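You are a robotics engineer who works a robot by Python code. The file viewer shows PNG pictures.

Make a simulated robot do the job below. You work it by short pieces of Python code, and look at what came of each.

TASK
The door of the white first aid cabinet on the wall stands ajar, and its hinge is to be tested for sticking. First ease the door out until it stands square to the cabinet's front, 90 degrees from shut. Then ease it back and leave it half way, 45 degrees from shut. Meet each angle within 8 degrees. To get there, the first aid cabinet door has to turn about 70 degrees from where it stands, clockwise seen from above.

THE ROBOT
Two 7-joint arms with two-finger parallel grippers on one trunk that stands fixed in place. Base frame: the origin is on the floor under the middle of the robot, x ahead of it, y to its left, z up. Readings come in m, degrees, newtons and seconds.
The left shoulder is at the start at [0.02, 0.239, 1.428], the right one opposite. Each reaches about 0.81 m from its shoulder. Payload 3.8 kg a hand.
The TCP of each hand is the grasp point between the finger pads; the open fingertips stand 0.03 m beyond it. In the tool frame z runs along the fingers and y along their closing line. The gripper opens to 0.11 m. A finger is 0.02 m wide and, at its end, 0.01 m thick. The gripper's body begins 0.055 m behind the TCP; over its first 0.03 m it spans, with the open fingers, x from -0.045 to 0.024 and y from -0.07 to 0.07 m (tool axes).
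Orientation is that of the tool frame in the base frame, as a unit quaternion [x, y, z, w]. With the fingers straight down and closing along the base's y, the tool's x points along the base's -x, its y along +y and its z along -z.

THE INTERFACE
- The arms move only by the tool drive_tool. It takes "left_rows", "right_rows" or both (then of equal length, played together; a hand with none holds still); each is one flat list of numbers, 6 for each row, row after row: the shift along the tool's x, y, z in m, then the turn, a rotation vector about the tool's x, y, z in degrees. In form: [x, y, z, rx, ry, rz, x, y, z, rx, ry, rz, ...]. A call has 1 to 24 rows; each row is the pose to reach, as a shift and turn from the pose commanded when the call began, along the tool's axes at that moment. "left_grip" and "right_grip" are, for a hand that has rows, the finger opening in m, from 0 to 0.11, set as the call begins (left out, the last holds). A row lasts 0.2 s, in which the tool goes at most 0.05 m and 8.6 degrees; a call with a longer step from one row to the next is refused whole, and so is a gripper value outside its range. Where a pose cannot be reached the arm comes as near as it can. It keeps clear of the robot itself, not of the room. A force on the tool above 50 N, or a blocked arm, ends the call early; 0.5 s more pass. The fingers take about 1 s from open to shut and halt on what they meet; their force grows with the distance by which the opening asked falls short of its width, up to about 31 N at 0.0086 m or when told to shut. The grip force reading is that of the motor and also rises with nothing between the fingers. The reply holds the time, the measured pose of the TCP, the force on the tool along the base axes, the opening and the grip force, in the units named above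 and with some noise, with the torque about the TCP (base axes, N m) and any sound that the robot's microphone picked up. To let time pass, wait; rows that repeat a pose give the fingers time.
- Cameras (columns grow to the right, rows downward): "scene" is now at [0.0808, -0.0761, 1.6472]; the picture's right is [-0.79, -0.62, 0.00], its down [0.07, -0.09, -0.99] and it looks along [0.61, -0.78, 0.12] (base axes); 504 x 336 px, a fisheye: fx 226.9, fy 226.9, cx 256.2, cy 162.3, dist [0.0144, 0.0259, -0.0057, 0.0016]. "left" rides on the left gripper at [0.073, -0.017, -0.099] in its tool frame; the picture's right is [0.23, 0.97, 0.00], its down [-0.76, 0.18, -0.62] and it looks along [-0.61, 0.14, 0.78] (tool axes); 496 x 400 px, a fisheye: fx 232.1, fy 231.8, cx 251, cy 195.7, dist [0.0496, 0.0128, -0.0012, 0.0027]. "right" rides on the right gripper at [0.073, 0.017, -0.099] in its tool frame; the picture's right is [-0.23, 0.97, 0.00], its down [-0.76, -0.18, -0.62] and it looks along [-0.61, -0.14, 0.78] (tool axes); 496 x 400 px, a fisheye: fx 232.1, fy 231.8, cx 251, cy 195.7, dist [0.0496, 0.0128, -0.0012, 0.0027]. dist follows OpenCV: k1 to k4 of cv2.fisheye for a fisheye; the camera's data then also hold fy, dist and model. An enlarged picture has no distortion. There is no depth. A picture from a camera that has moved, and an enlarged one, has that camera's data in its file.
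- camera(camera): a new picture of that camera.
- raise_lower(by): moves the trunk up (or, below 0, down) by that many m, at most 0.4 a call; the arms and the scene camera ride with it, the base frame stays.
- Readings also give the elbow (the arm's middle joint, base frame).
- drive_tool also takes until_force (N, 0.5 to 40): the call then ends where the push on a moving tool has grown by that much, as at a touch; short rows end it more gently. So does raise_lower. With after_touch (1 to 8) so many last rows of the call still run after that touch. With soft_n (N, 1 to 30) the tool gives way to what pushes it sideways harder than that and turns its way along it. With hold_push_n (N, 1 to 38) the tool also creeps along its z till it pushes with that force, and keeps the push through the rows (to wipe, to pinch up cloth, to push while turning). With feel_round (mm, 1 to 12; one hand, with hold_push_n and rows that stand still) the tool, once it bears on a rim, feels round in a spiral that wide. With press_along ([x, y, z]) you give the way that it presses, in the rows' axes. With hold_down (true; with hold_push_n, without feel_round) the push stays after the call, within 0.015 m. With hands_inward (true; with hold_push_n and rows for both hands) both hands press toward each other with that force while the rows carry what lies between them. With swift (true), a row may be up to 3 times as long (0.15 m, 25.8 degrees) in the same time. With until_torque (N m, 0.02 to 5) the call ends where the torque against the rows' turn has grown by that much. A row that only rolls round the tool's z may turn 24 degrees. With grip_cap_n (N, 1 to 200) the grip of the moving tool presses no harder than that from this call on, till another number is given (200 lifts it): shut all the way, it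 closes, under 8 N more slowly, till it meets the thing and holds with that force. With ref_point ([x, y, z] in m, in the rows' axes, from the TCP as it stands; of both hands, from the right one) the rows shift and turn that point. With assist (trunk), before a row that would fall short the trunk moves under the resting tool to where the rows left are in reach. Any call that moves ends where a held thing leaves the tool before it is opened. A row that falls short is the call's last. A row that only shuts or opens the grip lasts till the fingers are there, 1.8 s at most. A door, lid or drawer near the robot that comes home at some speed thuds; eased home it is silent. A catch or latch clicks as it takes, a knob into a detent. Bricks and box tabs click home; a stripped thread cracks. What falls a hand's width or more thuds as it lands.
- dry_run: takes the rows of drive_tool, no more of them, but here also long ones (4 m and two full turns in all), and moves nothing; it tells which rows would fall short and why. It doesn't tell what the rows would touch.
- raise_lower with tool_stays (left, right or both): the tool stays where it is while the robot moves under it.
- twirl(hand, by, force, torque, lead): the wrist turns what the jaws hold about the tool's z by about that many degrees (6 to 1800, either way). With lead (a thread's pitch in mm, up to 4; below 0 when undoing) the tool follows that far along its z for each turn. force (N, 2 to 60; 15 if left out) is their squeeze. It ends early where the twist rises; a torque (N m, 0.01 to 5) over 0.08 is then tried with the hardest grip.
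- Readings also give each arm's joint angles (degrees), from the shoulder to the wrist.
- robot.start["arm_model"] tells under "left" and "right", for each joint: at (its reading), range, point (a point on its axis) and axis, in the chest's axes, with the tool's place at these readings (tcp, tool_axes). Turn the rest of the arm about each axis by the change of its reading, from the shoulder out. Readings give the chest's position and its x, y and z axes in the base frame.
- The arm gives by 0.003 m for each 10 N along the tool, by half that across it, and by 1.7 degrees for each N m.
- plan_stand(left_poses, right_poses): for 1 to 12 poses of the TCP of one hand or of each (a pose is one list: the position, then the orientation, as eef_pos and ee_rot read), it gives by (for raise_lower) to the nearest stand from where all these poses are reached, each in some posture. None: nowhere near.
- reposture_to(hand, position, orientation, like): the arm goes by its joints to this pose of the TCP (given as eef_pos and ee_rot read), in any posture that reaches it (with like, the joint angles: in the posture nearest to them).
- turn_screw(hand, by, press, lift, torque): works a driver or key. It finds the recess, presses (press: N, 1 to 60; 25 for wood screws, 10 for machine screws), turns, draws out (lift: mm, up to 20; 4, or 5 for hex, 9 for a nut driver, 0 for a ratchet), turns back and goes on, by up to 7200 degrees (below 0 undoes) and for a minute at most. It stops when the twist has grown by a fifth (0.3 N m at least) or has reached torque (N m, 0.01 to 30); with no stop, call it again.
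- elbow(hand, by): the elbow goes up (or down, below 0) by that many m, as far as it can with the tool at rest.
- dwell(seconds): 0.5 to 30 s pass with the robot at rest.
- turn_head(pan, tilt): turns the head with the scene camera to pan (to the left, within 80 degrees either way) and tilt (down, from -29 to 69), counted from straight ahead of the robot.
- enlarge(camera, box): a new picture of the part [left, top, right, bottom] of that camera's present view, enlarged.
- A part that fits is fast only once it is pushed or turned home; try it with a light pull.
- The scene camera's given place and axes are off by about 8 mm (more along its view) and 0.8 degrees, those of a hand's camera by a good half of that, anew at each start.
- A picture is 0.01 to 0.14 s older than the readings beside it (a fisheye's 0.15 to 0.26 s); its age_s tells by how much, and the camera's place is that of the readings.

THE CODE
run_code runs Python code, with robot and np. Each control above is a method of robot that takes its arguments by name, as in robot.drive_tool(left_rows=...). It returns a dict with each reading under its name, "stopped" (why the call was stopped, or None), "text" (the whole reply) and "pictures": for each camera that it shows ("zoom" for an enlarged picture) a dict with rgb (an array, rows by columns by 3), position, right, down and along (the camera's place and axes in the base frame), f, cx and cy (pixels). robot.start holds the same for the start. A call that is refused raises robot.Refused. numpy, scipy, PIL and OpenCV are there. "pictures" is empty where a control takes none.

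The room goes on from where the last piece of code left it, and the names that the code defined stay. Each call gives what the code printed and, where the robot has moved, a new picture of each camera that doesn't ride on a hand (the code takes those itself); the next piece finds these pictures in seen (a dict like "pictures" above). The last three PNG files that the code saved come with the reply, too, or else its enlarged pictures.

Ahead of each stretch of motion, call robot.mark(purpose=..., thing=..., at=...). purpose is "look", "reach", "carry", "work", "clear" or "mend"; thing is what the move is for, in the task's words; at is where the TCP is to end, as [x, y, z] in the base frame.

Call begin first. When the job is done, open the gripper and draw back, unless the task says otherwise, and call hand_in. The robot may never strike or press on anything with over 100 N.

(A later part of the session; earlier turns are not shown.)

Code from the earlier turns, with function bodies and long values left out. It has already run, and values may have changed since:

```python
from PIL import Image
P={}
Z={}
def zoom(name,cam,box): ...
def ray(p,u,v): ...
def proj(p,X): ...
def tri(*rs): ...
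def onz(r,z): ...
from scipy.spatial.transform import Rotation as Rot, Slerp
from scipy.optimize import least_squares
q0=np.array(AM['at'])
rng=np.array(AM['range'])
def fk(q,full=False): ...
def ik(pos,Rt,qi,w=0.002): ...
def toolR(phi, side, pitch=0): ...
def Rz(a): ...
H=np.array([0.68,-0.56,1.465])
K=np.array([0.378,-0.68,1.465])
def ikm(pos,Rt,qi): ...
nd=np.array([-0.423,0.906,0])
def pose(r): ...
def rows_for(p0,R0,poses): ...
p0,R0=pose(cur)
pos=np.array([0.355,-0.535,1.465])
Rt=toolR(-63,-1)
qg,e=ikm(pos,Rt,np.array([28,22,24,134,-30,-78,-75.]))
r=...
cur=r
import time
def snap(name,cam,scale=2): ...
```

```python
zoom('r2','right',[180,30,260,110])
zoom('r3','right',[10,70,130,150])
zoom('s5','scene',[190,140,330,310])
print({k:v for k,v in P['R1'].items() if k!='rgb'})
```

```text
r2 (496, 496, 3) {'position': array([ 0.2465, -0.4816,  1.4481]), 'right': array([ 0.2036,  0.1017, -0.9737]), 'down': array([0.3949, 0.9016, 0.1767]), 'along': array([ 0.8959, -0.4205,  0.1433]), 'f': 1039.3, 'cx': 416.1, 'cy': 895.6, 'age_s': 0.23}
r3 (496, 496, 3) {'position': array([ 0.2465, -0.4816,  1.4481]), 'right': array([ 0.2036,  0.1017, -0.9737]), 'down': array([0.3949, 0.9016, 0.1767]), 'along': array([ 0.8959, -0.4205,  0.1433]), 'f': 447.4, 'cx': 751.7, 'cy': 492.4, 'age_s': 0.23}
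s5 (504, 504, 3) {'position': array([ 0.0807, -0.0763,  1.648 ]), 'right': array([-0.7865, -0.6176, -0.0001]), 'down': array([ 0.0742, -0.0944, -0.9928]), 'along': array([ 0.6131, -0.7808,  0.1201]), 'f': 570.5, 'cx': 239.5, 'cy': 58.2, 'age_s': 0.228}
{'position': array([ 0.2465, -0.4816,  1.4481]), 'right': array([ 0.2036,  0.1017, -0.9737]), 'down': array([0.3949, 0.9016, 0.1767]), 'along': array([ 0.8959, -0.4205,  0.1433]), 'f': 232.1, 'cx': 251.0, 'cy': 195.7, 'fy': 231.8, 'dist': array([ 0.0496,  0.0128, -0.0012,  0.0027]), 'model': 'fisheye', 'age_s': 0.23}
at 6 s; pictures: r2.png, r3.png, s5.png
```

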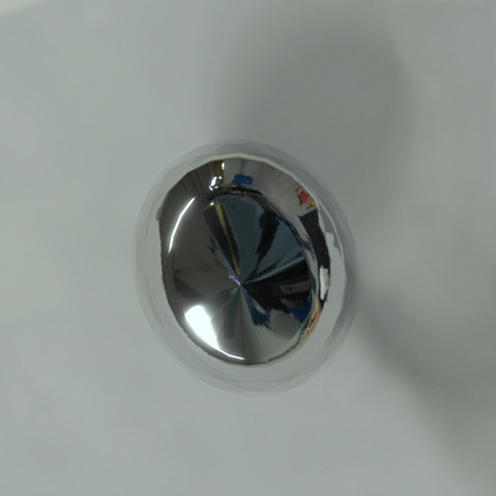

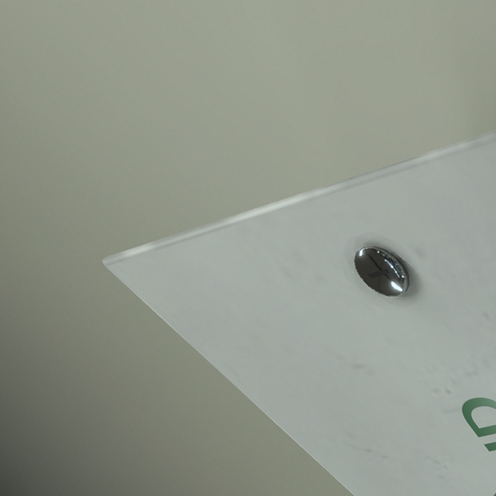

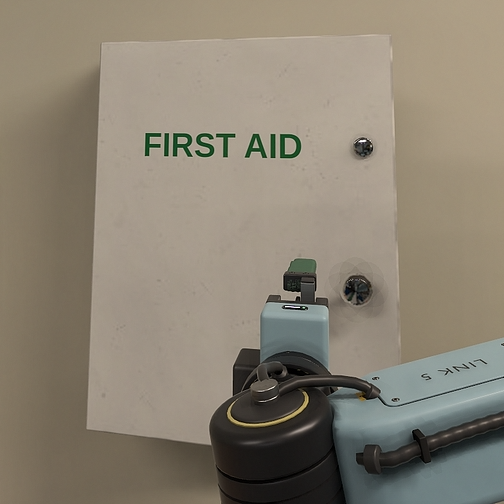

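```python
def adj(p,c):
    q=dict(p);A=np.c_[p['right'],p['down'],p['along']]
    U,_,Vt=np.linalg.svd(A);A=U@Vt
    q['position']=p['position']+A@c[:3];B=A@Rot.from_rotvec(c[3:]).as_matrix()
    q['right'],q['down'],q['along']=B.T
    return q
def model(x,ang=None):
    hx,hy,a,w,z0,z1,kr,kz,kh,lr,lz=x[:11]
    if ang is not None:a=ang
    u=np.array([np.cos(a),np.sin(a),0]);n=np.array([np.sin(a),-np.cos(a),0]);h=np.array([hx,hy,0]);e=np.array([0,0,1.])
    return dict(BL=h+z0*e,TL=h+z1*e,BR=h+w*u+z0*e,TR=h+w*u+z1*e,knob=h+kr*u+kh*n+kz*e,lock=h+lr*u+0.005*n+lz*e)
obs=[(Z['s2'],0,'BL',116,211,2),(Z['s3'],0,'BR',286,410,2),(Z['s3'],0,'knob',208,116,2),(Z['s4'],0,'TL',48,202,1.5),(Z['s4'],0,'TR',444,191,1.5),(Z['s4'],0,'lock',408,345,2),
(Z['s5'],0,'TL',102,42,1.5),(Z['s5'],0,'TR',390,34,1.5),(Z['s5'],0,'BL',86,429,1.5),(Z['s5'],0,'lock',363,147,1.5),(Z['s5'],0,'knob',356,291,1.5),
(Z['r1'],1,'BR',288,34,1),(Z['r1'],1,'knob',261,93,2),(Z['r1'],1,'lock',179,172,1.5),(Z['r1'],1,'TR',-12,319,5),
(Z['l1'],2,'BL',203,370,1.5),(Z['l1'],2,'BR',53,222,1.5),
(Z['r2'],1,'knob',238,283,3),(Z['r3'],1,'TR',103,262,2),(Z['r3'],1,'lock',380,273,2)]
lobs=[(P['R1'],1,'BL','BR',400.5,0,.7),(P['R1'],1,'BL','BR',400,60,.7),(P['R1'],1,'BL','BR',396,120,.7),(P['R1'],1,'TL','TR',106,228.5,.7),(Z['r3'],1,'TL','TR',352,495,2),(Z['r3'],1,'TR','BR',495,143,4),
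(Z['r1'],1,'BL','BR',388,104,1),(Z['r1'],1,'TL','TR',113,319,2),(Z['l1'],2,'BL','TL',35,495,2)]
def res(x):
    M=model(x);C=x[11:].reshape(3,6);o=[]
    for p,c,n,u,v,s in obs: o+=list((proj(adj(p,C[c]),M[n])-[u,v])/s)
    for p,c,a,b,u,v,s in lobs:
        oo,d=ray(adj(p,C[c]),u,v);nn=np.cross(M[a]-oo,M[b]-oo);nn/=np.linalg.norm(nn);o.append(d@nn*p['f']/s)
    for c,(sp,sr) in enumerate([(0.005,0.5),(0.003,0.3),(0.003,0.3)]):
        o+=list(C[c,:3]/sp)+list(np.degrees(C[c,3:])/sr)
    return np.array(o)
x0=np.r_[0.68,-0.56,np.radians(205),0.37,1.28,1.76,0.33,1.465,0.025,0.33,1.62,np.zeros(18)]
s=least_squares(res,x0,x_scale=0.01);X=s.x
sd=np.sqrt(np.diag(np.linalg.inv(s.jac.T@s.jac)))
print(X[:11],np.degrees(X[2]));print(sd[:11]);print(X[11:].reshape(3,6));print(s.fun.round(1));M=model(X);print(M)
o,d1=ray(Z['r2'],160,240);_,d2=ray(Z['r2'],331,280);print('diam',np.arccos(d1@d2)*np.linalg.norm(M['knob']-o))
```

```text
[ 0.6623 -0.5521  3.5718  0.3608  1.2971  1.7594  0.3174  1.4831  0.0334
  0.3276  1.6312] 204.6478327236872
[0.0037 0.002  0.0056 0.0026 0.003  0.0021 0.0024 0.002  0.0031 0.0025
 0.0019]
[[ 0.0037  0.0006  0.0039  0.0071  0.0153 -0.0084]
 [ 0.0013 -0.0009  0.0016 -0.0044  0.0016  0.0009]
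 [-0.0012  0.0005 -0.0013 -0.0004 -0.0039 -0.0014]]
[ 0.6 -0.4 -0.6  1.  -0.  -0.8 -0.6  0.3  0.6 -0.3 -0.2  0.1 -0.6  0.8
  0.3  0.4  0.4 -0.2  0.2  0.   0.1 -0.5 -0.6 -0.6  1.5 -1.7 -0.2 -0.1
 -1.5  0.1 -0.3  0.2 -0.2  0.1  0.2 -0.2  0.5  0.9 -0.   0.1  0.6 -0.3
 -0.1  1.3 -1.   0.8 -0.4 -0.2 -0.3  0.7  0.1  0.8  0.8  1.8 -1.   0.4
 -0.3  0.5 -0.8  0.3  0.2 -0.4  0.2 -0.4 -0.1 -0.8 -0.3]
{'BL': array([ 0.6623, -0.5521,  1.2971]), 'TL': array([ 0.6623, -0.5521,  1.7594]), 'BR': array([ 0.3344, -0.7025,  1.2971]), 'TR': array([ 0.3344, -0.7025,  1.7594]), 'knob': array([ 0.3599, -0.6541,  1.4831]), 'lock': array([ 0.3625, -0.6842,  1.6312])}
diam 0.02889169629668638
at 6 s; pictures: none, as the robot has not moved
```

```python
def setgeom(X):
    global H,K,nd,ud
    M=model(X);a=X[2];ud=np.array([np.cos(a),np.sin(a),0]);nd=np.array([np.sin(a),-np.cos(a),0])
    K=M['knob']-0.008*nd;H=np.array([X[0],X[1],K[2]])-0.005*nd
setgeom(X);print(H,K)
def arc(a,ph0=-65,ph1=-95,off=0.018):
    Rt=toolR(ph0+(ph1-ph0)*a/70,-1)
    return H+Rz(-a)@(K-H)-off*Rt[:,2],Rt
p0,R0=pose(cur)
for ph0,ph1 in [(-65,-90),(-65,-100),(-70,-100),(-75,-105)]:
    ps=[arc(a,ph0,ph1) for a in list(np.arange(0,71,5))+[60,50,40,30,25]]
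    print(ph0,ph1,robot.dry_run(right_rows=rows_for(p0,R0,ps))['text'])
    q=np.array([25,30,30,120,-20,-78,-70.])
    for a in range(0,71,10):
        q,e=ikm(*arc(a,ph0,ph1),q);print('   ',a,q.round(),round(e,3),fk(q,True)[2][3].round(2))
```

```text
[ 0.6644 -0.5566  1.4831] [ 0.3633 -0.6614  1.4831]
-65 -90 right hand would fall short: row 9, 10, 11, 12, 13, 14, 15, 16, 17, 18 (row 9: joint 2, 6 at its end (1 is at the shoulder); short by 0.016 m and 1.0 degrees; another posture of the arm reaches the last pose; with assist the robot looks for a place from which the rows are in reach)
    0 [ 32.  27.  34. 122. -23. -75. -83.] 0.0 [ 0.19 -0.4   1.21]
    10 [ 36.  17.  30. 131. -36. -78. -88.] 0.0 [ 0.22 -0.35  1.2 ]
    20 [ 37.  11.  21. 135. -50. -82. -87.] 0.0 [ 0.23 -0.31  1.19]
    30 [ 37.   6.  10. 135. -65. -86. -84.] 0.0 [ 0.24 -0.28  1.19]
    40 [ 39.   2.  -1. 131. -79. -90. -79.] 0.0 [ 0.24 -0.25  1.2 ]
    50 [ 42.  -2.  -8. 122. -90. -94. -73.] 0.0 [ 0.26 -0.22  1.21]
    60 [ 46.  -7. -13. 110. -97. -98. -66.] 0.0 [ 0.27 -0.2   1.23]
    70 [  51.  -11.  -13.   94. -102. -102.  -58.] 0.0 [ 0.28 -0.17  1.25]
-65 -100 right hand would fall short: row 8, 9, 10, 11, 12, 13, 14, 15, 16, 17, 18 (row 8: joint 2, 6 at its end (1 is at the shoulder); short by 0.004 m and 0.0 degrees; another posture of the arm reaches the last pose; with assist the robot looks for a place from which the rows are in reach)
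    0 [ 32.  27.  34. 122. -23. -75. -83.] 0.0 [ 0.19 -0.4   1.21]
    10 [ 36.  17.  29. 130. -38. -78. -87.] 0.0 [ 0.22 -0.34  1.2 ]
    20 [ 37.  10.  20. 134. -54. -82. -86.] 0.0 [ 0.23 -0.31  1.19]
    30 [ 38.   6.   8. 132. -70. -86. -82.] 0.0 [ 0.24 -0.28  1.19]
    40 [ 40.   1.  -1. 126. -85. -90. -76.] 0.0 [ 0.25 -0.24  1.2 ]
    50 [ 43.  -4.  -7. 116. -96. -95. -70.] 0.0 [ 0.26 -0.22  1.21]
    60 [  48.   -8.  -10.  102. -105. -100.  -62.] 0.0 [ 0.28 -0.19  1.24]
    70 [  55.  -14.   -8.   84. -111. -105.  -53.] 0.0 [ 0.29 -0.16  1.27]
-70 -100 every row is in reach
    0 [ 35.  25.  32. 121. -31. -75. -81.] 0.0 [ 0.2  -0.39  1.21]
    10 [ 37.  16.  27. 128. -45. -78. -85.] 0.0 [ 0.23 -0.34  1.2 ]
    20 [ 38.  10.  18. 131. -59. -82. -83.] 0.0 [ 0.23 -0.3   1.2 ]
    30 [ 39.   5.   8. 130. -74. -86. -80.] 0.0 [ 0.24 -0.27  1.2 ]
    40 [ 41.   1.  -1. 125. -87. -91. -75.] 0.0 [ 0.25 -0.24  1.2 ]
    50 [ 44.  -4.  -7. 115. -98. -95. -69.] 0.0 [ 0.26 -0.21  1.22]
    60 [  48.   -9.  -10.  101. -105. -100.  -62.] 0.0 [ 0.28 -0.19  1.24]
    70 [  55.  -14.   -8.   84. -111. -105.  -53.] 0.0 [ 0.29 -0.16  1.27]
-75 -105 every row is in reach
    0 [ 37.  24.  30. 118. -39. -75. -79.] 0.0 [ 0.21 -0.38  1.21]
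    10 [ 38.  15.  25. 125. -52. -78. -81.] 0.0 [ 0.23 -0.34  1.2 ]
    20 [ 39.  10.  17. 128. -66. -82. -80.] 0.0 [ 0.24 -0.3   1.2 ]
    30 [ 40.   5.   7. 127. -80. -87. -77.] 0.0 [ 0.25 -0.27  1.2 ]
    40 [ 42.   0.  -1. 121. -92. -91. -73.] 0.0 [ 0.26 -0.24  1.21]
    50 [  45.   -5.   -6.  111. -102.  -96.  -67.] 0.0 [ 0.27 -0.21  1.22]
    60 [  50.  -10.   -7.   97. -110. -102.  -60.] 0.0 [ 0.28 -0.18  1.25]
    70 [  57.  -15.   -5.   79. -115. -107.  -50.] 0.0 [ 0.3  -0.15  1.29]
at 6 s; pictures: scene
```

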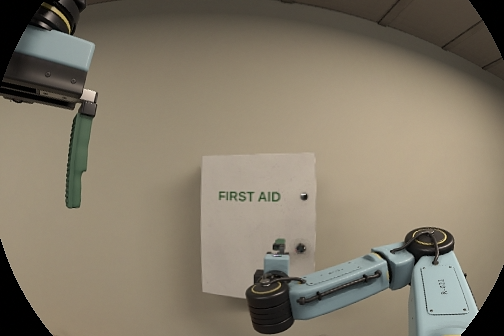

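```python
def smooth(n):
    t=np.arange(1,n+1)/n
    return 0.5-0.5*np.cos(np.pi*t)
def line(pa,Ra,pb,Rb,n):
    sl=Slerp([0,1],Rot.from_matrix([Ra,Rb]))
    return [(pa+(pb-pa)*s,sl(min(s,1)).as_matrix()) for s in smooth(n)]
cmd=(pos,toolR(-63,-1))
def go(poses,**kw):
    global cmd,cur
    r=robot.drive_tool(right_rows=rows_for(*cmd,poses),**kw)
    cur=r
    cmd=poses[-1] if not r['stopped'] else pose(r)
    print('stopped',r['stopped'])
    print('\n'.join(l for l in r['text'].split('\n') if not l.startswith(('left_','chest axes','head','trunk'))))
    print('pos err',(pose(r)[0]-poses[-1][0]).round(4))
    return r
PH0,PH1=-72,-100
pg,Rg=arc(0,PH0,PH1,off=0.018+0.04)
robot.mark(purpose='reach',thing='knob of the first aid cabinet door',at=pg.tolist())
go(line(*cmd,pg,Rg,6),right_grip=0.06)
time.sleep(0.4)
snap('R2','right');zoom('r4','right',[170,60,330,220]);
```

```text
stopped None
t: 7.1
right_eef_pos: [0.345, -0.6056, 1.4856]
right_ee_rot: [0.112, -0.697, 0.699, -0.112]
right_wrist_force: [-0.4, -0.1, 0.6]
right_torque: [-0.02, 0.04, 0.02]
right_gripper_width: 0.0607
right_grip_force: 0.0
right_joint angles: [18.2, 109.7, -18.8, 127.2, 17.3, -101.1, 11.1]
right_elbow: [0.0148, -0.5498, 1.5333]
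right joints allow a turn about the tool's z of: [180.0, -220.0]
chest position: [-0.0003, 0.0005, 1.43]
pos err [-0.0003  0.0007  0.0025]
r4 (496, 496, 3) {'position': array([ 0.2453, -0.5372,  1.4682]), 'right': array([ 0.2181,  0.0686, -0.9736]), 'down': array([0.5284, 0.8303, 0.1769]), 'along': array([ 0.8205, -0.553 ,  0.1449]), 'f': 625.3, 'cx': 251.3, 'cy': 424.5, 'age_s': 0.251}
at 7 s; pictures: scene, R2.png, r4.png
```

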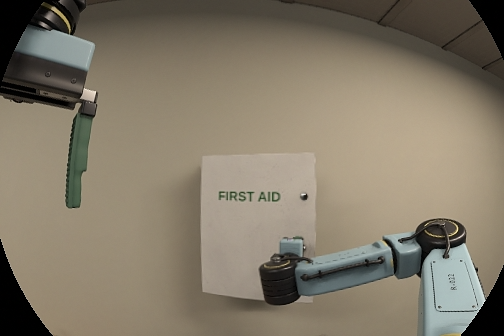

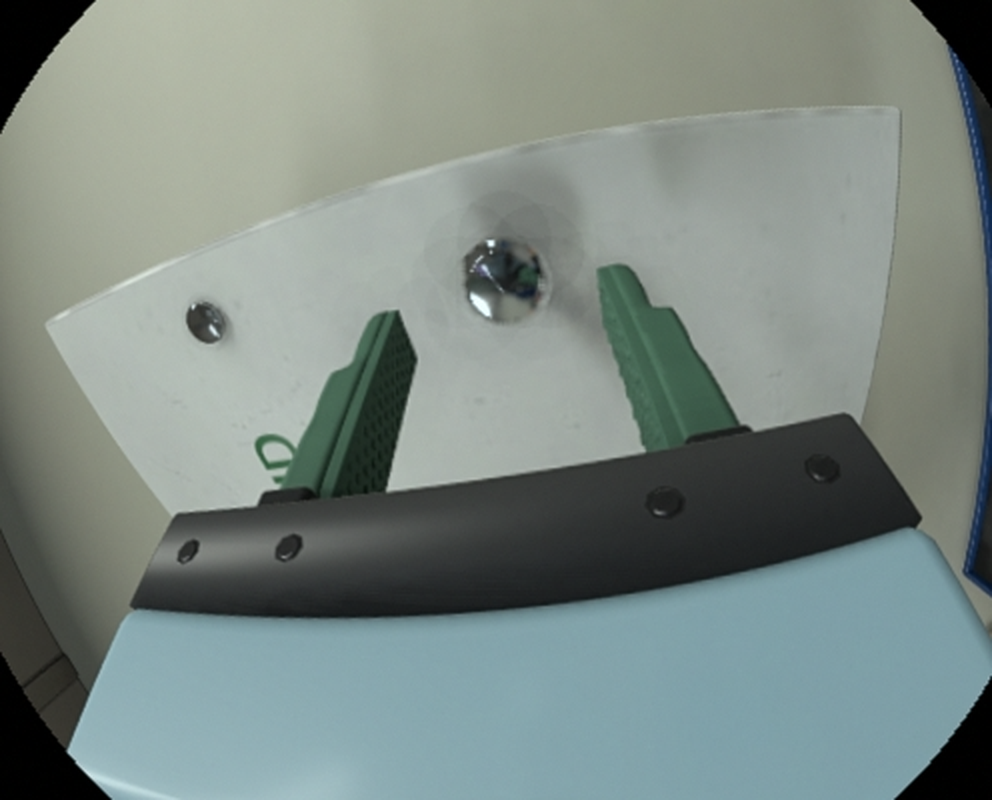

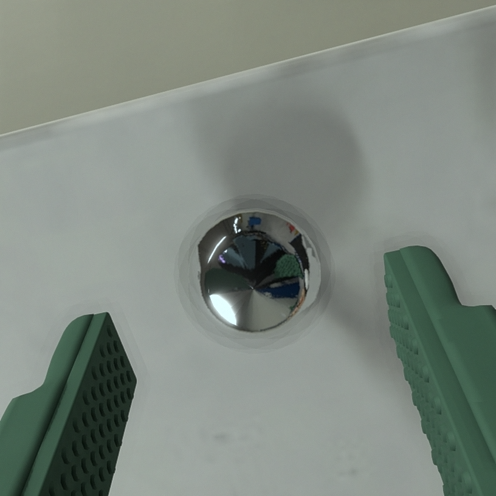

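```python
obs+=[(Z['r4'],1,'knob',253,287,2),(P['R2'],1,'TR',22.8,162.5,.7),(P['R2'],1,'BR',450,54,.7),(P['R2'],1,'lock',102.5,161,.7)]
lobs+=[(P['R2'],1,'BL','BR',432,205,.7),(P['R2'],1,'TL','TR',86,258,.7),(Z['r4'],1,'TR','BR',0,137,4),(Z['r4'],1,'TR','BR',495,9,4)]
s=least_squares(res,X,x_scale=0.01);X=s.x
sd=np.sqrt(np.diag(np.linalg.inv(s.jac.T@s.jac)))
print(X[:11],np.degrees(X[2]));print(sd[:11]);print(X[11:].reshape(3,6));print(s.fun.round(1));M=model(X);print(M)
setgeom(X);print(H,K)
p0,R0=pose(cur)
pa=adj(Z['r4'],X[17:23])
for y in(-0.0303,0.0303):
    for x in(-0.01,0.01): print(x,y,proj(pa,p0+R0@[x,y,0.03]),proj(Z['r4'],p0+R0@[x,y,0.03]))
for ph0,ph1 in [(-72,-100),(-72,-95),(-72,-105)]:
    ps=[arc(a,ph0,ph1) for a in list(np.linspace(0,70,19))+[60,50,40,30,25]]
    print(ph0,ph1,robot.dry_run(right_rows=rows_for(p0,R0,ps))['text'])
```

```text
[ 0.6621 -0.5519  3.5724  0.3633  1.2952  1.7609  0.3187  1.4827  0.0337
  0.3299  1.6315] 204.68355294070193
[0.0036 0.0017 0.0048 0.0023 0.0027 0.0019 0.0022 0.0019 0.0023 0.0022
 0.0017]
[[ 0.0041 -0.001  -0.0008  0.0064  0.0162 -0.0084]
 [ 0.0017  0.0003 -0.0009 -0.0004  0.0011  0.0022]
 [-0.0007 -0.     -0.0017  0.001  -0.0039 -0.0004]]
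[ 0.7 -0.1 -0.5  1.  -0.6 -0.9 -0.7  0.1  0.8 -0.4 -0.   0.2 -0.6  0.6
  0.4  0.3  0.4 -0.1  0.3  0.1 -0.3 -0.6 -0.5 -0.9  1.7 -1.9 -0.6 -0.7
 -2.2  0.1  0.   0.3 -0.2 -0.2 -0.  -0.6  0.3  0.1 -0.1 -1.   0.2  0.2
  0.6  0.6  0.6 -0.1  0.1  1.4  1.4  0.3  0.2  1.5 -0.9  1.1 -0.5 -0.1
 -0.2 -0.6 -1.4 -1.2 -0.5  0.8 -0.2 -0.2  0.7  1.9 -1.   0.6  0.1 -0.3
 -0.1  0.2  0.4 -0.2 -0.  -0.6  0.2 -0.7 -0.1]
{'BL': array([ 0.6621, -0.5519,  1.2952]), 'TL': array([ 0.6621, -0.5519,  1.7609]), 'BR': array([ 0.332 , -0.7036,  1.2952]), 'TR': array([ 0.332 , -0.7036,  1.7609]), 'knob': array([ 0.3585, -0.6544,  1.4827]), 'lock': array([ 0.3603, -0.6852,  1.6315])}
[ 0.6642 -0.5565  1.4827] [ 0.3618 -0.6617  1.4827]
-0.01 -0.0303 [135.7802 396.8699] [142.7485 397.7336]
0.01 -0.0303 [106.2225 328.8269] [113.6942 329.2884]
-0.01 0.0303 [377.7365 348.997 ] [386.7144 350.132 ]
0.01 0.0303 [367.8756 272.3905] [377.6729 273.0329]
-72 -100 right hand would fall short: row 10, 11, 12, 13, 14, 15, 16, 17, 18, 19, 20, 21, 22, 23 (row 10: joint 2, 6 at its end (1 is at the shoulder); short by 0.016 m and 1.0 degrees; another posture of the arm reaches the last pose; with assist the robot looks for a place from which the rows are in reach)
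-72 -95 right hand would fall short: row 10, 11, 12, 13, 14, 15, 16, 17, 18, 19, 20, 21, 22, 23 (row 10: joint 2, 6 at its end (1 is at the shoulder); short by 0.009 m and 1.0 degrees; another posture of the arm reaches the last pose; with assist the robot looks for a place from which the rows are in reach)
-72 -105 right hand would fall short: row 10, 11, 12, 13, 14, 15, 16, 17, 18, 19, 20, 21, 22, 23 (row 10: joint 2, 6 at its end (1 is at the shoulder); short by 0.023 m and 2.0 degrees; another posture of the arm reaches the last pose; with assist the robot looks for a place from which the rows are in reach)
at 7 s; pictures: scene
```

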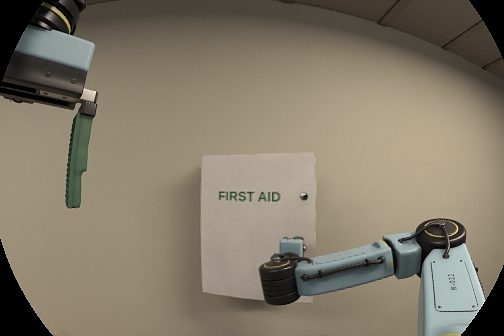

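```python
robot.mark(purpose='reach',thing='knob of the first aid cabinet door',at=cmd[0].tolist())
r=robot.elbow(hand='right',by=-0.3);cur=r
print('\n'.join(l for l in r['text'].split('\n') if not l.startswith('left_')))
p0,R0=pose(cur)
for ph0,ph1 in [(-72,-100),(-72,-95),(-72,-105)]:
    ps=[arc(a,ph0,ph1) for a in list(np.linspace(0,70,19))+[60,50,40,30,25]]
    print(ph0,ph1,robot.dry_run(right_rows=rows_for(p0,R0,ps))['text'])
time.sleep(0.4)
zoom('r5','right',[170,60,330,220]);zoom('r6','right',[170,140,230,200]);zoom('r7','right',[280,120,340,180]);
```

```text
t: 10.7
right_eef_pos: [0.3443, -0.6066, 1.4871]
right_ee_rot: [0.108, -0.698, 0.699, -0.111]
right_wrist_force: [0.8, 1.2, -0.2]
right_torque: [0.02, 0.01, 0.0]
right_gripper_width: 0.0607
right_grip_force: 0.0
right_joint angles: [109.6, 93.9, -97.1, 126.9, 3.3, -105.5, -11.0]
right_elbow: [0.028, -0.5646, 1.4275]
right hand out of reach, approached as far as the arm can: row 1
trunk travel left (down, up): [-0.525, 0.045]
chest position: [-0.0003, 0.0, 1.4298]
chest axes: [[1.0, 0.0, 0.0001], [0.0, 1.0, 0.0004], [-0.0001, -0.0004, 1.0]]
head pan, tilt: [-51.9, -6.9]
-72 -100 right hand would fall short: row 10, 11, 12, 13, 14, 15, 16, 17, 18, 19, 20, 21, 22, 23 (row 10: joint 2, 6 at its end (1 is at the shoulder); short by 0.016 m and 1.0 degrees; another posture of the arm reaches the last pose; with assist the robot looks for a place from which the rows are in reach)
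-72 -95 right hand would fall short: row 10, 11, 12, 13, 14, 15, 16, 17, 18, 19, 20, 21, 22, 23 (row 10: joint 2, 6 at its end (1 is at the shoulder); short by 0.009 m and 1.0 degrees; another posture of the arm reaches the last pose; with assist the robot looks for a place from which the rows are in reach)
-72 -105 right hand would fall short: row 10, 11, 12, 13, 14, 15, 16, 17, 18, 19, 20, 21, 22, 23 (row 10: joint 2, 6 at its end (1 is at the shoulder); short by 0.023 m and 2.0 degrees; another posture of the arm reaches the last pose; with assist the robot looks for a place from which the rows are in reach)
r5 (496, 496, 3) {'position': array([ 0.2459, -0.5367,  1.4691]), 'right': array([ 0.2192,  0.0693, -0.9732]), 'down': array([0.5333, 0.8267, 0.179 ]), 'along': array([ 0.817 , -0.5582,  0.1443]), 'f': 625.3, 'cx': 251.3, 'cy': 424.5, 'age_s': 0.228}
r6 (496, 496, 3) {'position': array([ 0.2459, -0.5367,  1.4691]), 'right': array([ 0.2192,  0.0693, -0.9732]), 'down': array([0.5333, 0.8267, 0.179 ]), 'along': array([ 0.817 , -0.5582,  0.1443]), 'f': 1790.6, 'cx': 658.6, 'cy': 457.2, 'age_s': 0.228}
r7 (496, 496, 3) {'position': array([ 0.2459, -0.5367,  1.4691]), 'right': array([ 0.2192,  0.0693, -0.9732]), 'down': array([0.5333, 0.8267, 0.179 ]), 'along': array([ 0.817 , -0.5582,  0.1443]), 'f': 1725.2, 'cx': -216.9, 'cy': 610.5, 'age_s': 0.228}
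at 11 s; pictures: scene, r5.png, r6.png, r7.png
```

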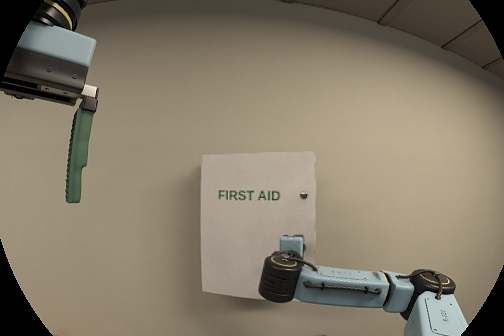

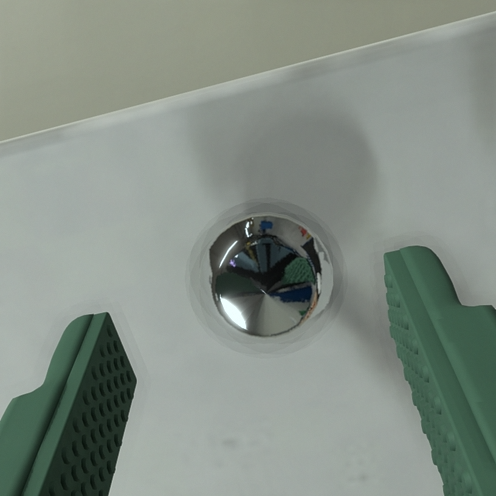

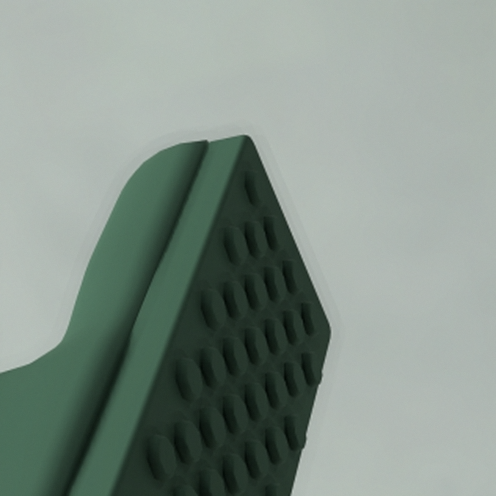

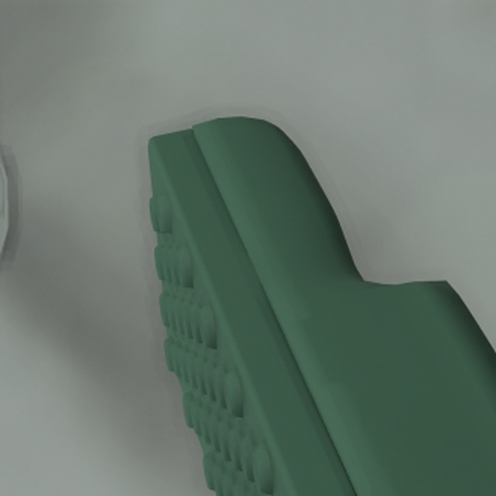

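```python
print(cur['left_eef_pos'],cur['left_joint angles'],cur['left_elbow'])
qc=np.array(cur['right_joint angles'])
def clear(q):
    p,R_,pts=fk(q,True)
    tips=[p+R_@[x,y,0.03] for x in(-.01,.01) for y in(-.04,.04)]+[p+R_@[x,y,-0.055] for x in(-.045,.024) for y in(-.07,.07)]+[p+R_@[0.09,0.017,-0.09]]
    return p,min((t-H)@nd-0.005 for t in tips)
pg,Rg=arc(0,-72,-100,off=0.058)
for qi in ([36,22,28,128,-35,-77,-82],[45,40,0,128,-30,-90,-60],[20,45,25,128,-10,-80,-50]):
    qg,e=ik(pg,Rg,np.array(qi,float));print(qg.round(),e)
    print([ (clear(qc+(qg-qc)*s)[0].round(3).tolist(),round(clear(qc+(qg-qc)*s)[1],3)) for s in np.linspace(0,1,7)])
p0,R0=pose(cur)
for ph0 in (-78,-82,-86,-90,-95):
  for ph1 in (-95,-105):
    ps=line(p0,R0,*arc(0,ph0,ph1,0.04),3)+[arc(a,ph0,ph1) for a in list(np.linspace(0,70,18))+[55,40,25]]
    print(ph0,ph1,robot.dry_run(right_rows=rows_for(p0,R0,ps))['text'][:170])
```

```text
[0.2865, -0.0519, 1.6594] [148.1, -3.6, -90.9, 55.4, -35.8, 115.2, -108.3] [0.1875, 0.1888, 1.6988]
[ 35.  21.  29. 127. -38. -79. -83.] 1.544948362649922e-07
[([0.345, -0.606, 1.486], np.float64(0.052)), ([0.403, -0.523, 1.576], np.float64(0.095)), ([0.429, -0.446, 1.635], np.float64(0.15)), ([0.427, -0.413, 1.666], np.float64(0.178)), ([0.415, -0.442, 1.662], np.float64(0.159)), ([0.393, -0.519, 1.603], np.float64(0.102)), ([0.344, -0.606, 1.483], np.float64(0.052))]
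[ 25.  40.  22. 127. -30. -92. -65.] 1.5065274479622504e-06
[([0.345, -0.606, 1.486], np.float64(0.052)), ([0.39, -0.547, 1.55], np.float64(0.082)), ([0.418, -0.492, 1.588], np.float64(0.115)), ([0.428, -0.465, 1.604], np.float64(0.134)), ([0.422, -0.48, 1.596], np.float64(0.125)), ([0.399, -0.533, 1.556], np.float64(0.091)), ([0.344, -0.606, 1.483], np.float64(0.052))]
[ 20.  49.  19. 127. -25. -97. -55.] 1.3649858460857805e-06
[([0.345, -0.606, 1.486], np.float64(0.052)), ([0.382, -0.559, 1.538], np.float64(0.075)), ([0.409, -0.515, 1.567], np.float64(0.101)), ([0.421, -0.492, 1.577], np.float64(0.115)), ([0.417, -0.502, 1.567], np.float64(0.109)), ([0.395, -0.544, 1.536], np.float64(0.084)), ([0.344, -0.606, 1.483], np.float64(0.052))]
-78 -95 every row is in reach
-78 -105 every row is in reach
-82 -95 every row is in reach
-82 -105 every row is in reach
-86 -95 every row is in reach
-86 -105 every row is in reach
-90 -95 every row is in reach
-90 -105 every row is in reach
-95 -95 every row is in reach
-95 -105 every row is in reach
at 11 s; pictures: scene
```

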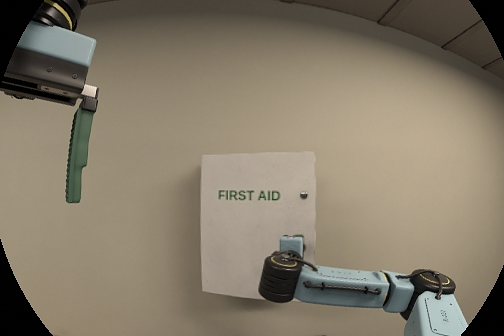

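```python
def toolcam(p):
    return p
p5,R5=pose(cur)
r1p=np.array([0.3543,-0.5349,1.4656]);r1R=Rot.from_quat([0.164,-0.687,0.688,-0.165]).as_matrix()
def campose(p):
    # tool pose from the camera's given pose
    Ac=np.c_[Z['r5']['right'],Z['r5']['down'],Z['r5']['along']];Rrel=R5.T@Ac;trel=R5.T@(Z['r5']['position']-p5)
    A=np.c_[p['right'],p['down'],p['along']];Rt=A@np.linalg.inv(Rrel)
    return p['position']-Rt@trel,Rt
print(R5.T@(Z['r5']['position']-p5),R5.T@np.c_[Z['r5']['right'],Z['r5']['down'],Z['r5']['along']])
fobs=[(Z['r6'],1,-1,0.0607,247,134,4),(Z['r6'],-1,-1,0.0607,332,332,4),(Z['r7'],1,1,0.0607,148,137,4),
(P['R1'],1,-1,0.1101,164.5,163.7,.7),(P['R1'],-1,-1,0.1101,175.3,186,.7),(P['R1'],1,1,0.1101,338.8,127.7,.7),(P['R1'],-1,1,0.1101,339,154,1)]
obs+=[(Z['r5'],1,'knob',264,291,2.5)]
def res2(x):
    o=list(res(x[:29]));tz,hw,g=x[29:32]
    for p,sx,sy,w,u,v,sg in fobs:
        t,Rt=campose(p)
        o+=list((proj(adj(p,x[17:23]),t+Rt@[sx*hw,sy*(w/2+g),tz])-[u,v])/sg)
    o+=[(tz-0.03)/0.002,(hw-0.01)/0.001,g/0.001]
    return np.array(o)
s=least_squares(res2,np.r_[X[:29],0.03,0.01,0],x_scale=0.01);X2=s.x
print(X2[:11],np.degrees(X2[2]));print(X2[11:29].reshape(3,6),X2[29:]);print(s.fun.round(1));print(model(X2));print(model(X)['knob'])
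```

```text
[ 0.0724  0.0175 -0.0967] [[-0.226  -0.7614 -0.6076]
 [ 0.9741 -0.1773 -0.1403]
 [-0.0009 -0.6235  0.7817]]
[ 0.6624 -0.5499  3.5742  0.3612  1.2992  1.7619  0.3168  1.4856  0.0346
  0.328   1.6335] 204.78497960380238
[[ 0.003  -0.0013  0.0022  0.0079  0.0143 -0.0082]
 [-0.0013  0.0033  0.0013 -0.001   0.0031  0.0027]
 [-0.0011  0.0009 -0.0016 -0.0002 -0.0042 -0.0024]] [0.0292 0.0096 0.0009]
[ 0.6 -0.2 -0.4  0.9 -0.6 -0.9 -0.6  0.2  0.8 -0.3 -0.   0.  -0.6  0.7
  0.4  0.4  0.4 -0.1  0.4 -0.  -0.4 -0.5 -0.  -0.8  2.2 -1.8 -0.1 -0.
 -2.2  0.7 -0.   0.4 -0.3  0.1  0.5 -0.9  0.4 -0.5  0.  -1.5  1.3  0.9
  0.4  0.6  1.   0.2  0.1  1.4 -2.2 -0.7  1.6  0.5  0.4  1.4 -1.   1.2
 -0.9  0.2 -0.2 -0.8 -1.1 -1.2 -0.6  0.6 -0.3  0.4  0.9  1.6 -0.9 -0.4
  1.1  0.4 -0.2  0.6  0.5 -0.4  0.3 -0.5 -0.  -0.8 -0.5  0.1  0.7 -0.7
 -0.4  0.  -0.1  0.2  0.   1.   0.6 -0.7 -0.7  0.1  0.4 -0.4 -0.4  0.9]
{'BL': array([ 0.6624, -0.5499,  1.2992]), 'TL': array([ 0.6624, -0.5499,  1.7619]), 'BR': array([ 0.3345, -0.7013,  1.2992]), 'TR': array([ 0.3345, -0.7013,  1.7619]), 'knob': array([ 0.3603, -0.6513,  1.4856]), 'lock': array([ 0.3625, -0.6829,  1.6335])}
[ 0.3585 -0.6544  1.4827]
at 11 s; pictures: none, as the robot has not moved
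```

```python
X=X2[:29].copy();setgeom(X);print(H,K)
PH0,PH1=-84,-100;OFF=0.016
cmd=pose(cur)
pg,Rg=arc(0,PH0,PH1,OFF)
ps=line(*cmd,pg,Rg,7)
print(robot.dry_run(right_rows=rows_for(*cmd,ps+[arc(a,PH0,PH1,OFF) for a in list(np.linspace(5,70,14))+[55,40,25]]))['text'])
robot.mark(purpose='reach',thing='knob of the first aid cabinet door',at=pg.tolist())
go(ps)
time.sleep(0.4)
snap('R3','right');zoom('r8','right',[180,110,340,270]);
```

```text
[ 0.6645 -0.5544  1.4856] [ 0.3636 -0.6586  1.4856]
every row is in reach
stopped None
t: 12.4
right_eef_pos: [0.3636, -0.6432, 1.4829]
right_ee_rot: [-0.04, 0.707, -0.705, 0.037]
right_wrist_force: [-0.6, -0.2, 0.6]
right_torque: [0.0, -0.01, 0.03]
right_gripper_width: 0.0607
right_grip_force: 0.0
right_joint angles: [107.0, 86.7, -97.7, 113.1, 1.7, -110.3, -8.7]
right_elbow: [0.0696, -0.558, 1.4374]
right joints allow a turn about the tool's z of: [180.0, -160.0]
chest position: [0.0002, 0.0007, 1.4288]
pos err [ 0.0016 -0.0005 -0.0027]
r8 (496, 496, 3) {'position': array([ 0.2801, -0.553 ,  1.4666]), 'right': array([ 0.2236,  0.026 , -0.9743]), 'down': array([0.6907, 0.7011, 0.1772]), 'along': array([ 0.6877, -0.7126,  0.1388]), 'f': 664.1, 'cx': 218.1, 'cy': 266.8, 'age_s': 0.232}
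at 12 s; pictures: scene, R3.png, r8.png
```

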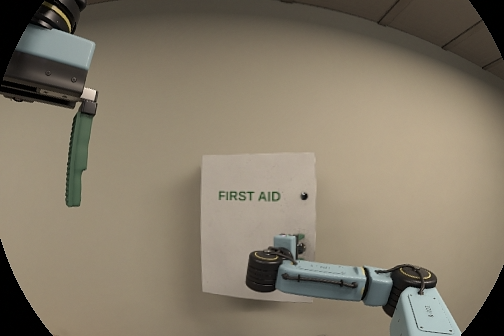

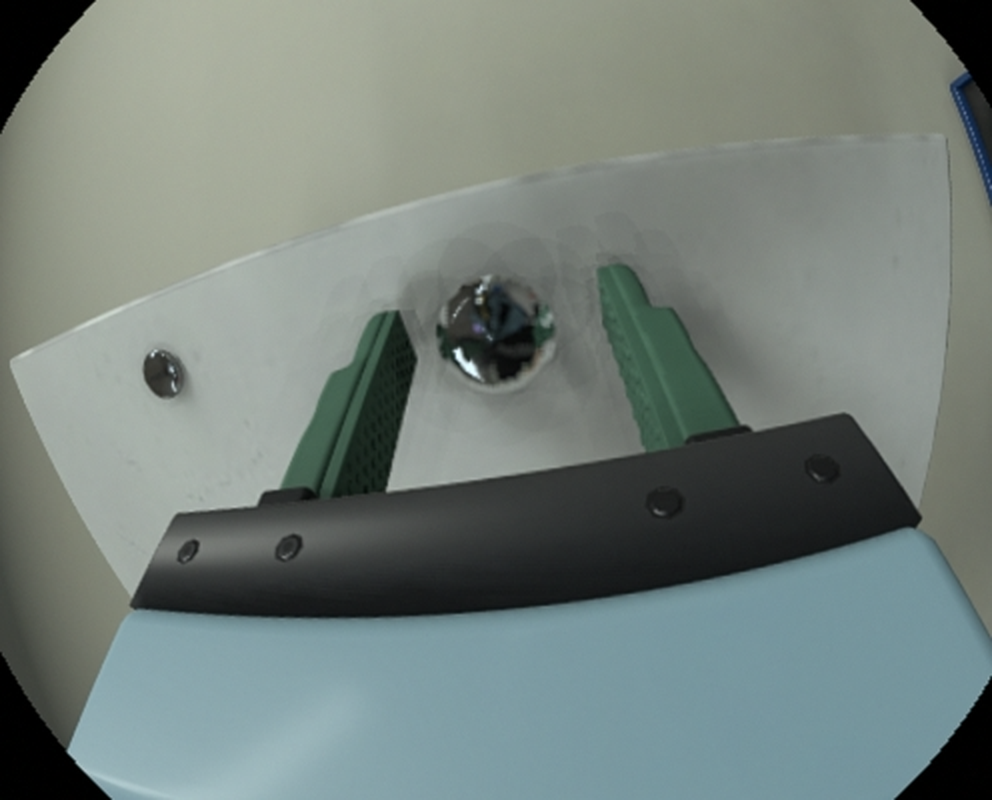

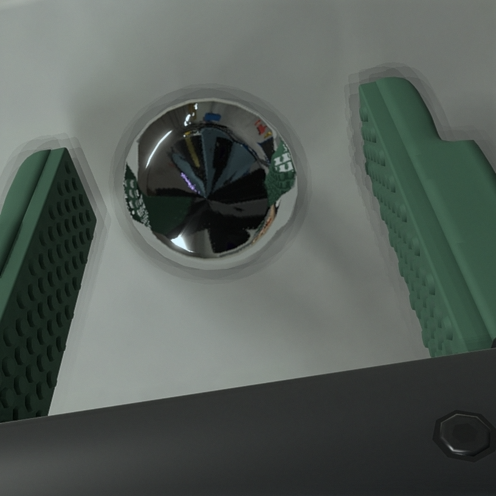

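```python
obs+=[(Z['r8'],1,'knob',206,199,2.5),(P['R3'],1,'TR',4.5,181,.8),(P['R3'],1,'BR',472.5,67.5,.8),(P['R3'],1,'lock',81,187,.8)]
s=least_squares(res2,X2,x_scale=0.01);X2=s.x
print(X2[:11],np.degrees(X2[2]));print(X2[11:29].reshape(3,6),X2[29:]);print(s.fun.round(1)[:62]);print(model(X2))
X=X2[:29].copy();setgeom(X)
p0,R0=pose(cur);print(H,K,'knob in tool',R0.T@(K-p0))
pa=adj(Z['r8'],X[17:23]);print(proj(pa,K),proj(pa,p0+R0@[0,0,0.016]))
o,d1=ray(pa,123,178);_,d2=ray(pa,298,178);print('diam',np.arccos(d1@d2)*np.linalg.norm(K-o))
for n in (12,15,19,21):
  for ph1 in(-95,-100,-105):
    print(n,ph1,robot.dry_run(right_rows=rows_for(p0,R0,[arc(a,PH0,ph1,OFF) for a in list(np.linspace(0,70,n))+[55,40,25]]))['text'][:200])
```

```text
[ 0.6622 -0.55    3.5734  0.3607  1.3     1.7619  0.3162  1.4857  0.0338
  0.3276  1.6334] 204.7435040735852
[[ 0.0028 -0.0009  0.003   0.0086  0.0146 -0.0081]
 [-0.0012  0.0032  0.0018 -0.0014  0.0026  0.0019]
 [-0.0012  0.001  -0.0016 -0.0004 -0.0044 -0.0026]] [0.0291 0.0095 0.0007]
[ 0.6 -0.2 -0.3  0.9 -0.7 -0.9 -0.6  0.2  0.8 -0.4  0.   0.2 -0.6  0.8
  0.4  0.3  0.4 -0.2  0.4  0.1 -0.4 -0.5 -0.1 -0.9  2.2 -1.8 -0.1 -0.2
 -2.3  0.7 -0.1  0.4 -0.3  0.1  0.6 -0.7 -0.1 -0.6 -0.1 -1.6  1.2  1.3
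  0.   0.7  1.2  0.4 -0.1  1.6 -2.2 -0.4  0.1 -0.9  1.9  0.1  0.3 -0.2
  0.2  0.1  1.7  0.7  0.6  1.5]
{'BL': array([ 0.6622, -0.55  ,  1.3   ]), 'TL': array([ 0.6622, -0.55  ,  1.7619]), 'BR': array([ 0.3346, -0.7009,  1.3   ]), 'TR': array([ 0.3346, -0.7009,  1.7619]), 'knob': array([ 0.3609, -0.6516,  1.4857]), 'lock': array([ 0.3626, -0.6825,  1.6334])}
[ 0.6643 -0.5545  1.4857] [ 0.3642 -0.6589  1.4857] knob in tool [ 0.0011 -0.0028  0.0156]
[209.5035 186.9328] [224.4403 187.6254]
diam 0.03507872947165227
12 -95 every row is in reach
12 -100 every row is in reach
12 -105 every row is in reach
15 -95 every row is in reach
15 -100 every row is in reach
15 -105 every row is in reach
19 -95 every row is in reach
19 -100 every row is in reach
19 -105 every row is in reach
21 -95 every row is in reach
21 -100 every row is in reach
21 -105 every row is in reach
at 12 s; pictures: scene
```

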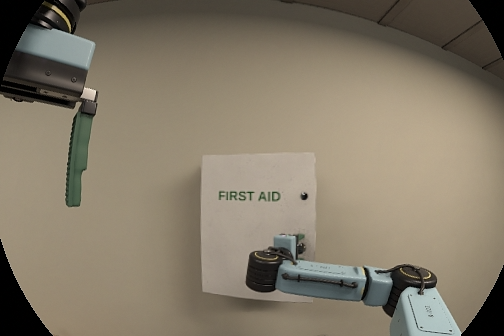

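```python
cmd=pose(cur)
pg,Rg=arc(0,PH0,PH1,OFF)
robot.mark(purpose='reach',thing='knob of the first aid cabinet door',at=pg.tolist())
go([(pg,Rg)]*5,right_grip=0.0,grip_cap_n=20)
time.sleep(0.4)
zoom('r9','right',[180,110,340,270]);
```

```text
stopped None
t: 13.9
right_eef_pos: [0.3631, -0.6429, 1.4832]
right_ee_rot: [0.036, -0.706, 0.707, -0.036]
right_wrist_force: [0.6, -0.3, 0.0]
right_mean force: [-0.08, -0.08, -0.12]
right_torque: [0.0, 0.0, -0.05]
right_gripper_width: 0.0334
right_grip_force: 18.7
right_joint angles: [106.9, 86.5, -97.5, 113.0, 1.4, -110.7, -8.8]
right_elbow: [0.0663, -0.5582, 1.4404]
right joints allow a turn about the tool's z of: [180.0, -160.0]
chest position: [0.0006, 0.0004, 1.4288]
pos err [ 0.0005  0.     -0.0025]
r9 (496, 496, 3) {'position': array([ 0.2809, -0.5519,  1.4678]), 'right': array([ 0.2277,  0.021 , -0.9735]), 'down': array([0.6946, 0.6972, 0.1775]), 'along': array([ 0.6824, -0.7166,  0.1443]), 'f': 664.1, 'cx': 218.1, 'cy': 266.8, 'age_s': 0.243}
at 14 s; pictures: scene, r9.png
```

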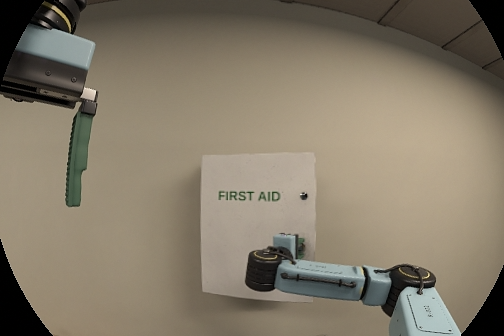

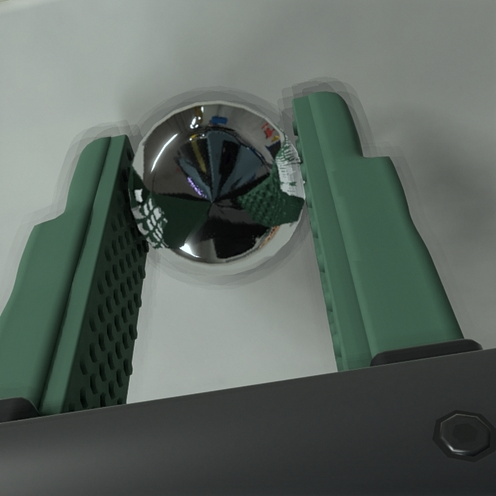

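```python
def ease(n):
    t=np.arange(1,n+1)/n; r=0.25
    v=lambda t:np.where(t<r,t*t/(2*r),np.where(t>1-r,(1-r)-(1-t)**2/(2*r),t-r/2))/(1-r)
    return v(t)
ps=[arc(a,PH0,PH1,OFF) for a in 25*ease(12)]
ps+= [ps[-1]]*2
print(robot.dry_run(right_rows=rows_for(*cmd,ps))['text'])
robot.mark(purpose='work',thing='first aid cabinet door, out to 90 degrees',at=arc(70,PH0,PH1,OFF)[0].tolist())
go(ps)
time.sleep(0.4)
snap('R4','right');zoom('r10','right',[180,110,340,270]);zoom('s6','scene',[170,130,350,330]);
```

```text
every row is in reach
stopped None
t: 19.8
right_eef_pos: [0.3457, -0.5056, 1.4844]
right_ee_rot: [-0.002, -0.707, 0.707, 0.0]
right_wrist_force: [-3.3, -1.4, 0.6]
right_mean force: [-3.97, -0.46, -0.3]
right_torque: [-0.04, 0.02, -0.25]
right_gripper_width: 0.0334
right_grip_force: 19.0
right_joint angles: [38.5, 20.2, 3.2, 124.8, -71.6, -98.9, -72.5]
right_elbow: [0.2303, -0.3516, 1.2105]
right joints allow a turn about the tool's z of: [250.0, -100.0]
chest position: [-0.0006, -0.0, 1.4283]
pos err [-0.0025  0.0007 -0.0013]
r10 (496, 496, 3) {'position': array([ 0.2734, -0.4081,  1.4673]), 'right': array([ 0.2286, -0.0007, -0.9735]), 'down': array([0.7635, 0.6205, 0.1789]), 'along': array([ 0.604 , -0.7842,  0.1425]), 'f': 664.1, 'cx': 218.1, 'cy': 266.8, 'age_s': 0.235}
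s6 (504, 504, 3) {'position': array([ 0.08  , -0.0765,  1.6475]), 'right': array([-0.7865, -0.6176, -0.0006]), 'down': array([ 0.0747, -0.0942, -0.9927]), 'along': array([ 0.6131, -0.7808,  0.1202]), 'f': 456.1, 'cx': 240.8, 'cy': 68.9, 'age_s': 0.233}
at 20 s; pictures: scene, R4.png, r10.png, s6.png
```

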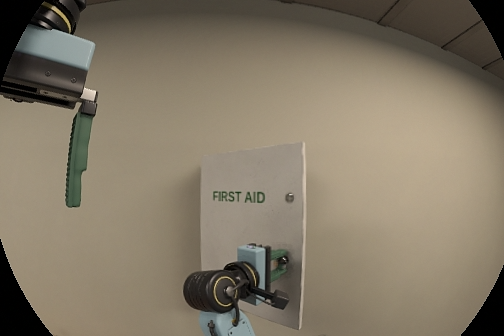

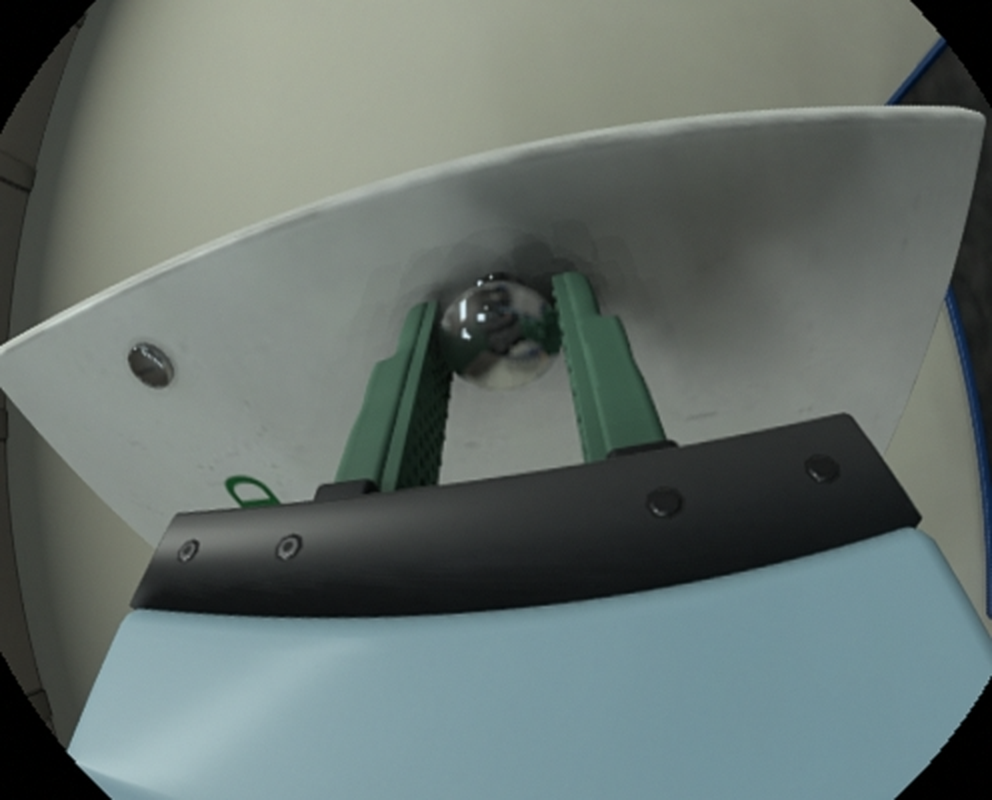

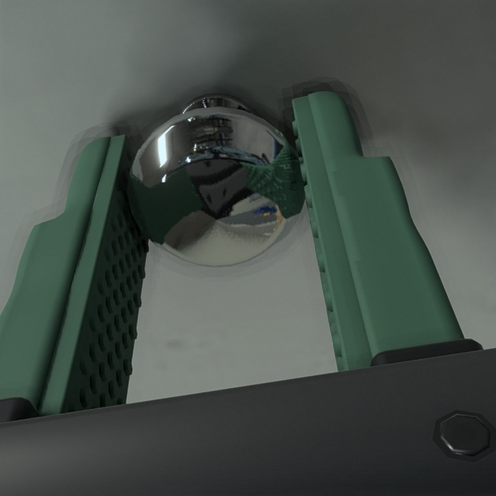

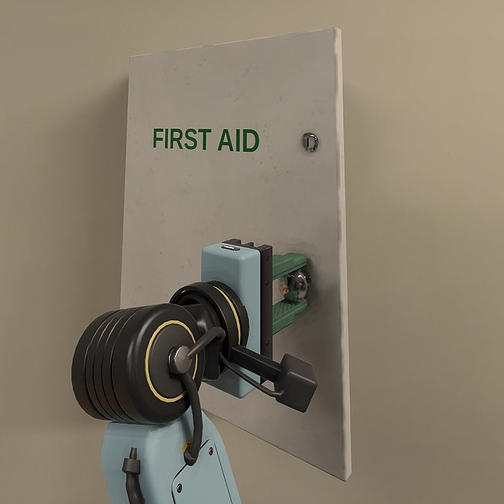

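```python
# extra params: hinge offset (along door, along normal) from the front left corner; door turn per state
def model_t(x,turn,hoff):
    M=model(x);a=x[2];u=np.array([np.cos(a),np.sin(a),0]);n=np.array([np.sin(a),-np.cos(a),0])
    h=np.array([x[0],x[1],0])+hoff[0]*u+hoff[1]*n
    return {k:h+Rz(-turn)@(v-h) for k,v in M.items()},h
tobs=[(0,Z['s6'],0,'TL',130,56,1.5),(0,Z['s6'],0,'TR',335,27,1.5),(0,Z['s6'],0,'BR',345,481,1.5),(0,Z['s6'],0,'lock',310,142,1.5),
(0,P['R4'],1,'BR',492.5,61,1),(0,P['R4'],1,'lock',75,183,1),(0,Z['r10'],1,'knob',217,217,4)]
tl=[(0,P['R4'],1,'BL','BR',442.5,227,.8),(0,P['R4'],1,'TL','TR',76,271,.8)]
def res3(x):
    o=list(res2(x[:32]));C=x[11:29].reshape(3,6);ho=x[32:34]
    for i,p,c,n,u,v,s in tobs:
        M,h=model_t(x,x[34+i],ho);o+=list((proj(adj(p,C[c]),M[n])-[u,v])/s)
    for i,p,c,a,b,u,v,s in tl:
        M,h=model_t(x,x[34+i],ho);oo,d=ray(adj(p,C[c]),u,v);nn=np.cross(M[a]-oo,M[b]-oo);nn/=np.linalg.norm(nn);o.append(d@nn*p['f']/s)
    o+=[ho[0]/0.005,ho[1]/0.008]
    return np.array(o)
s=least_squares(res3,np.r_[X2,0,0,25.],x_scale=np.r_[np.full(34,0.01),1]);X3=s.x
print(X3[:11],np.degrees(X3[2]),X3[32:],model_t(X3,0,X3[32:34])[1]);print(s.fun[-18:].round(1))
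print(np.sqrt(np.diag(np.linalg.inv(s.jac.T@s.jac)))[32:])
p0,R0=pose(cur);Kn=p0+OFF*R0[:,2];print(Kn,np.linalg.norm((Kn-H)[:2]),np.linalg.norm((K-H)[:2]))
# wall direction from the tool chest's back edge and skirting, corrected cameras
Rr=adj(P['right'],X3[17:23]);Ll=adj(P['left'],X3[23:29])
for p,a,b in [(Rr,(192,300),(462,428)),(Rr,(246,98),(581,277)),(Rr,(50,66),(210,135))]:
    d=onz(ray(p,b[0]/2,b[1]/2),0.95)-onz(ray(p,a[0]/2,a[1]/2),0.95);print(np.degrees(np.arctan2(d[1],d[0])))
```

```text
[ 0.6629 -0.5501  3.5729  0.361   1.3     1.7624  0.3165  1.4858  0.033
  0.3283  1.6335] 204.7114553090728 [-0.0014  0.0001 25.3616] [ 0.6641 -0.5494  0.    ]
[-0.2  0.3 -0.1  0.2 -0.4 -0.1 -0.9  0.2 -0.8 -2.2  0.1  1.7 -0.2  0.4
  1.2  0.5 -0.3  0. ]
[0.0035 0.0016 0.3036]
[ 0.3457 -0.5216  1.4844] 0.32033929066805666 0.3176943822618144
44.35586730419454
45.10661716524845
45.18080842778176
at 20 s; pictures: none, as the robot has not moved
```

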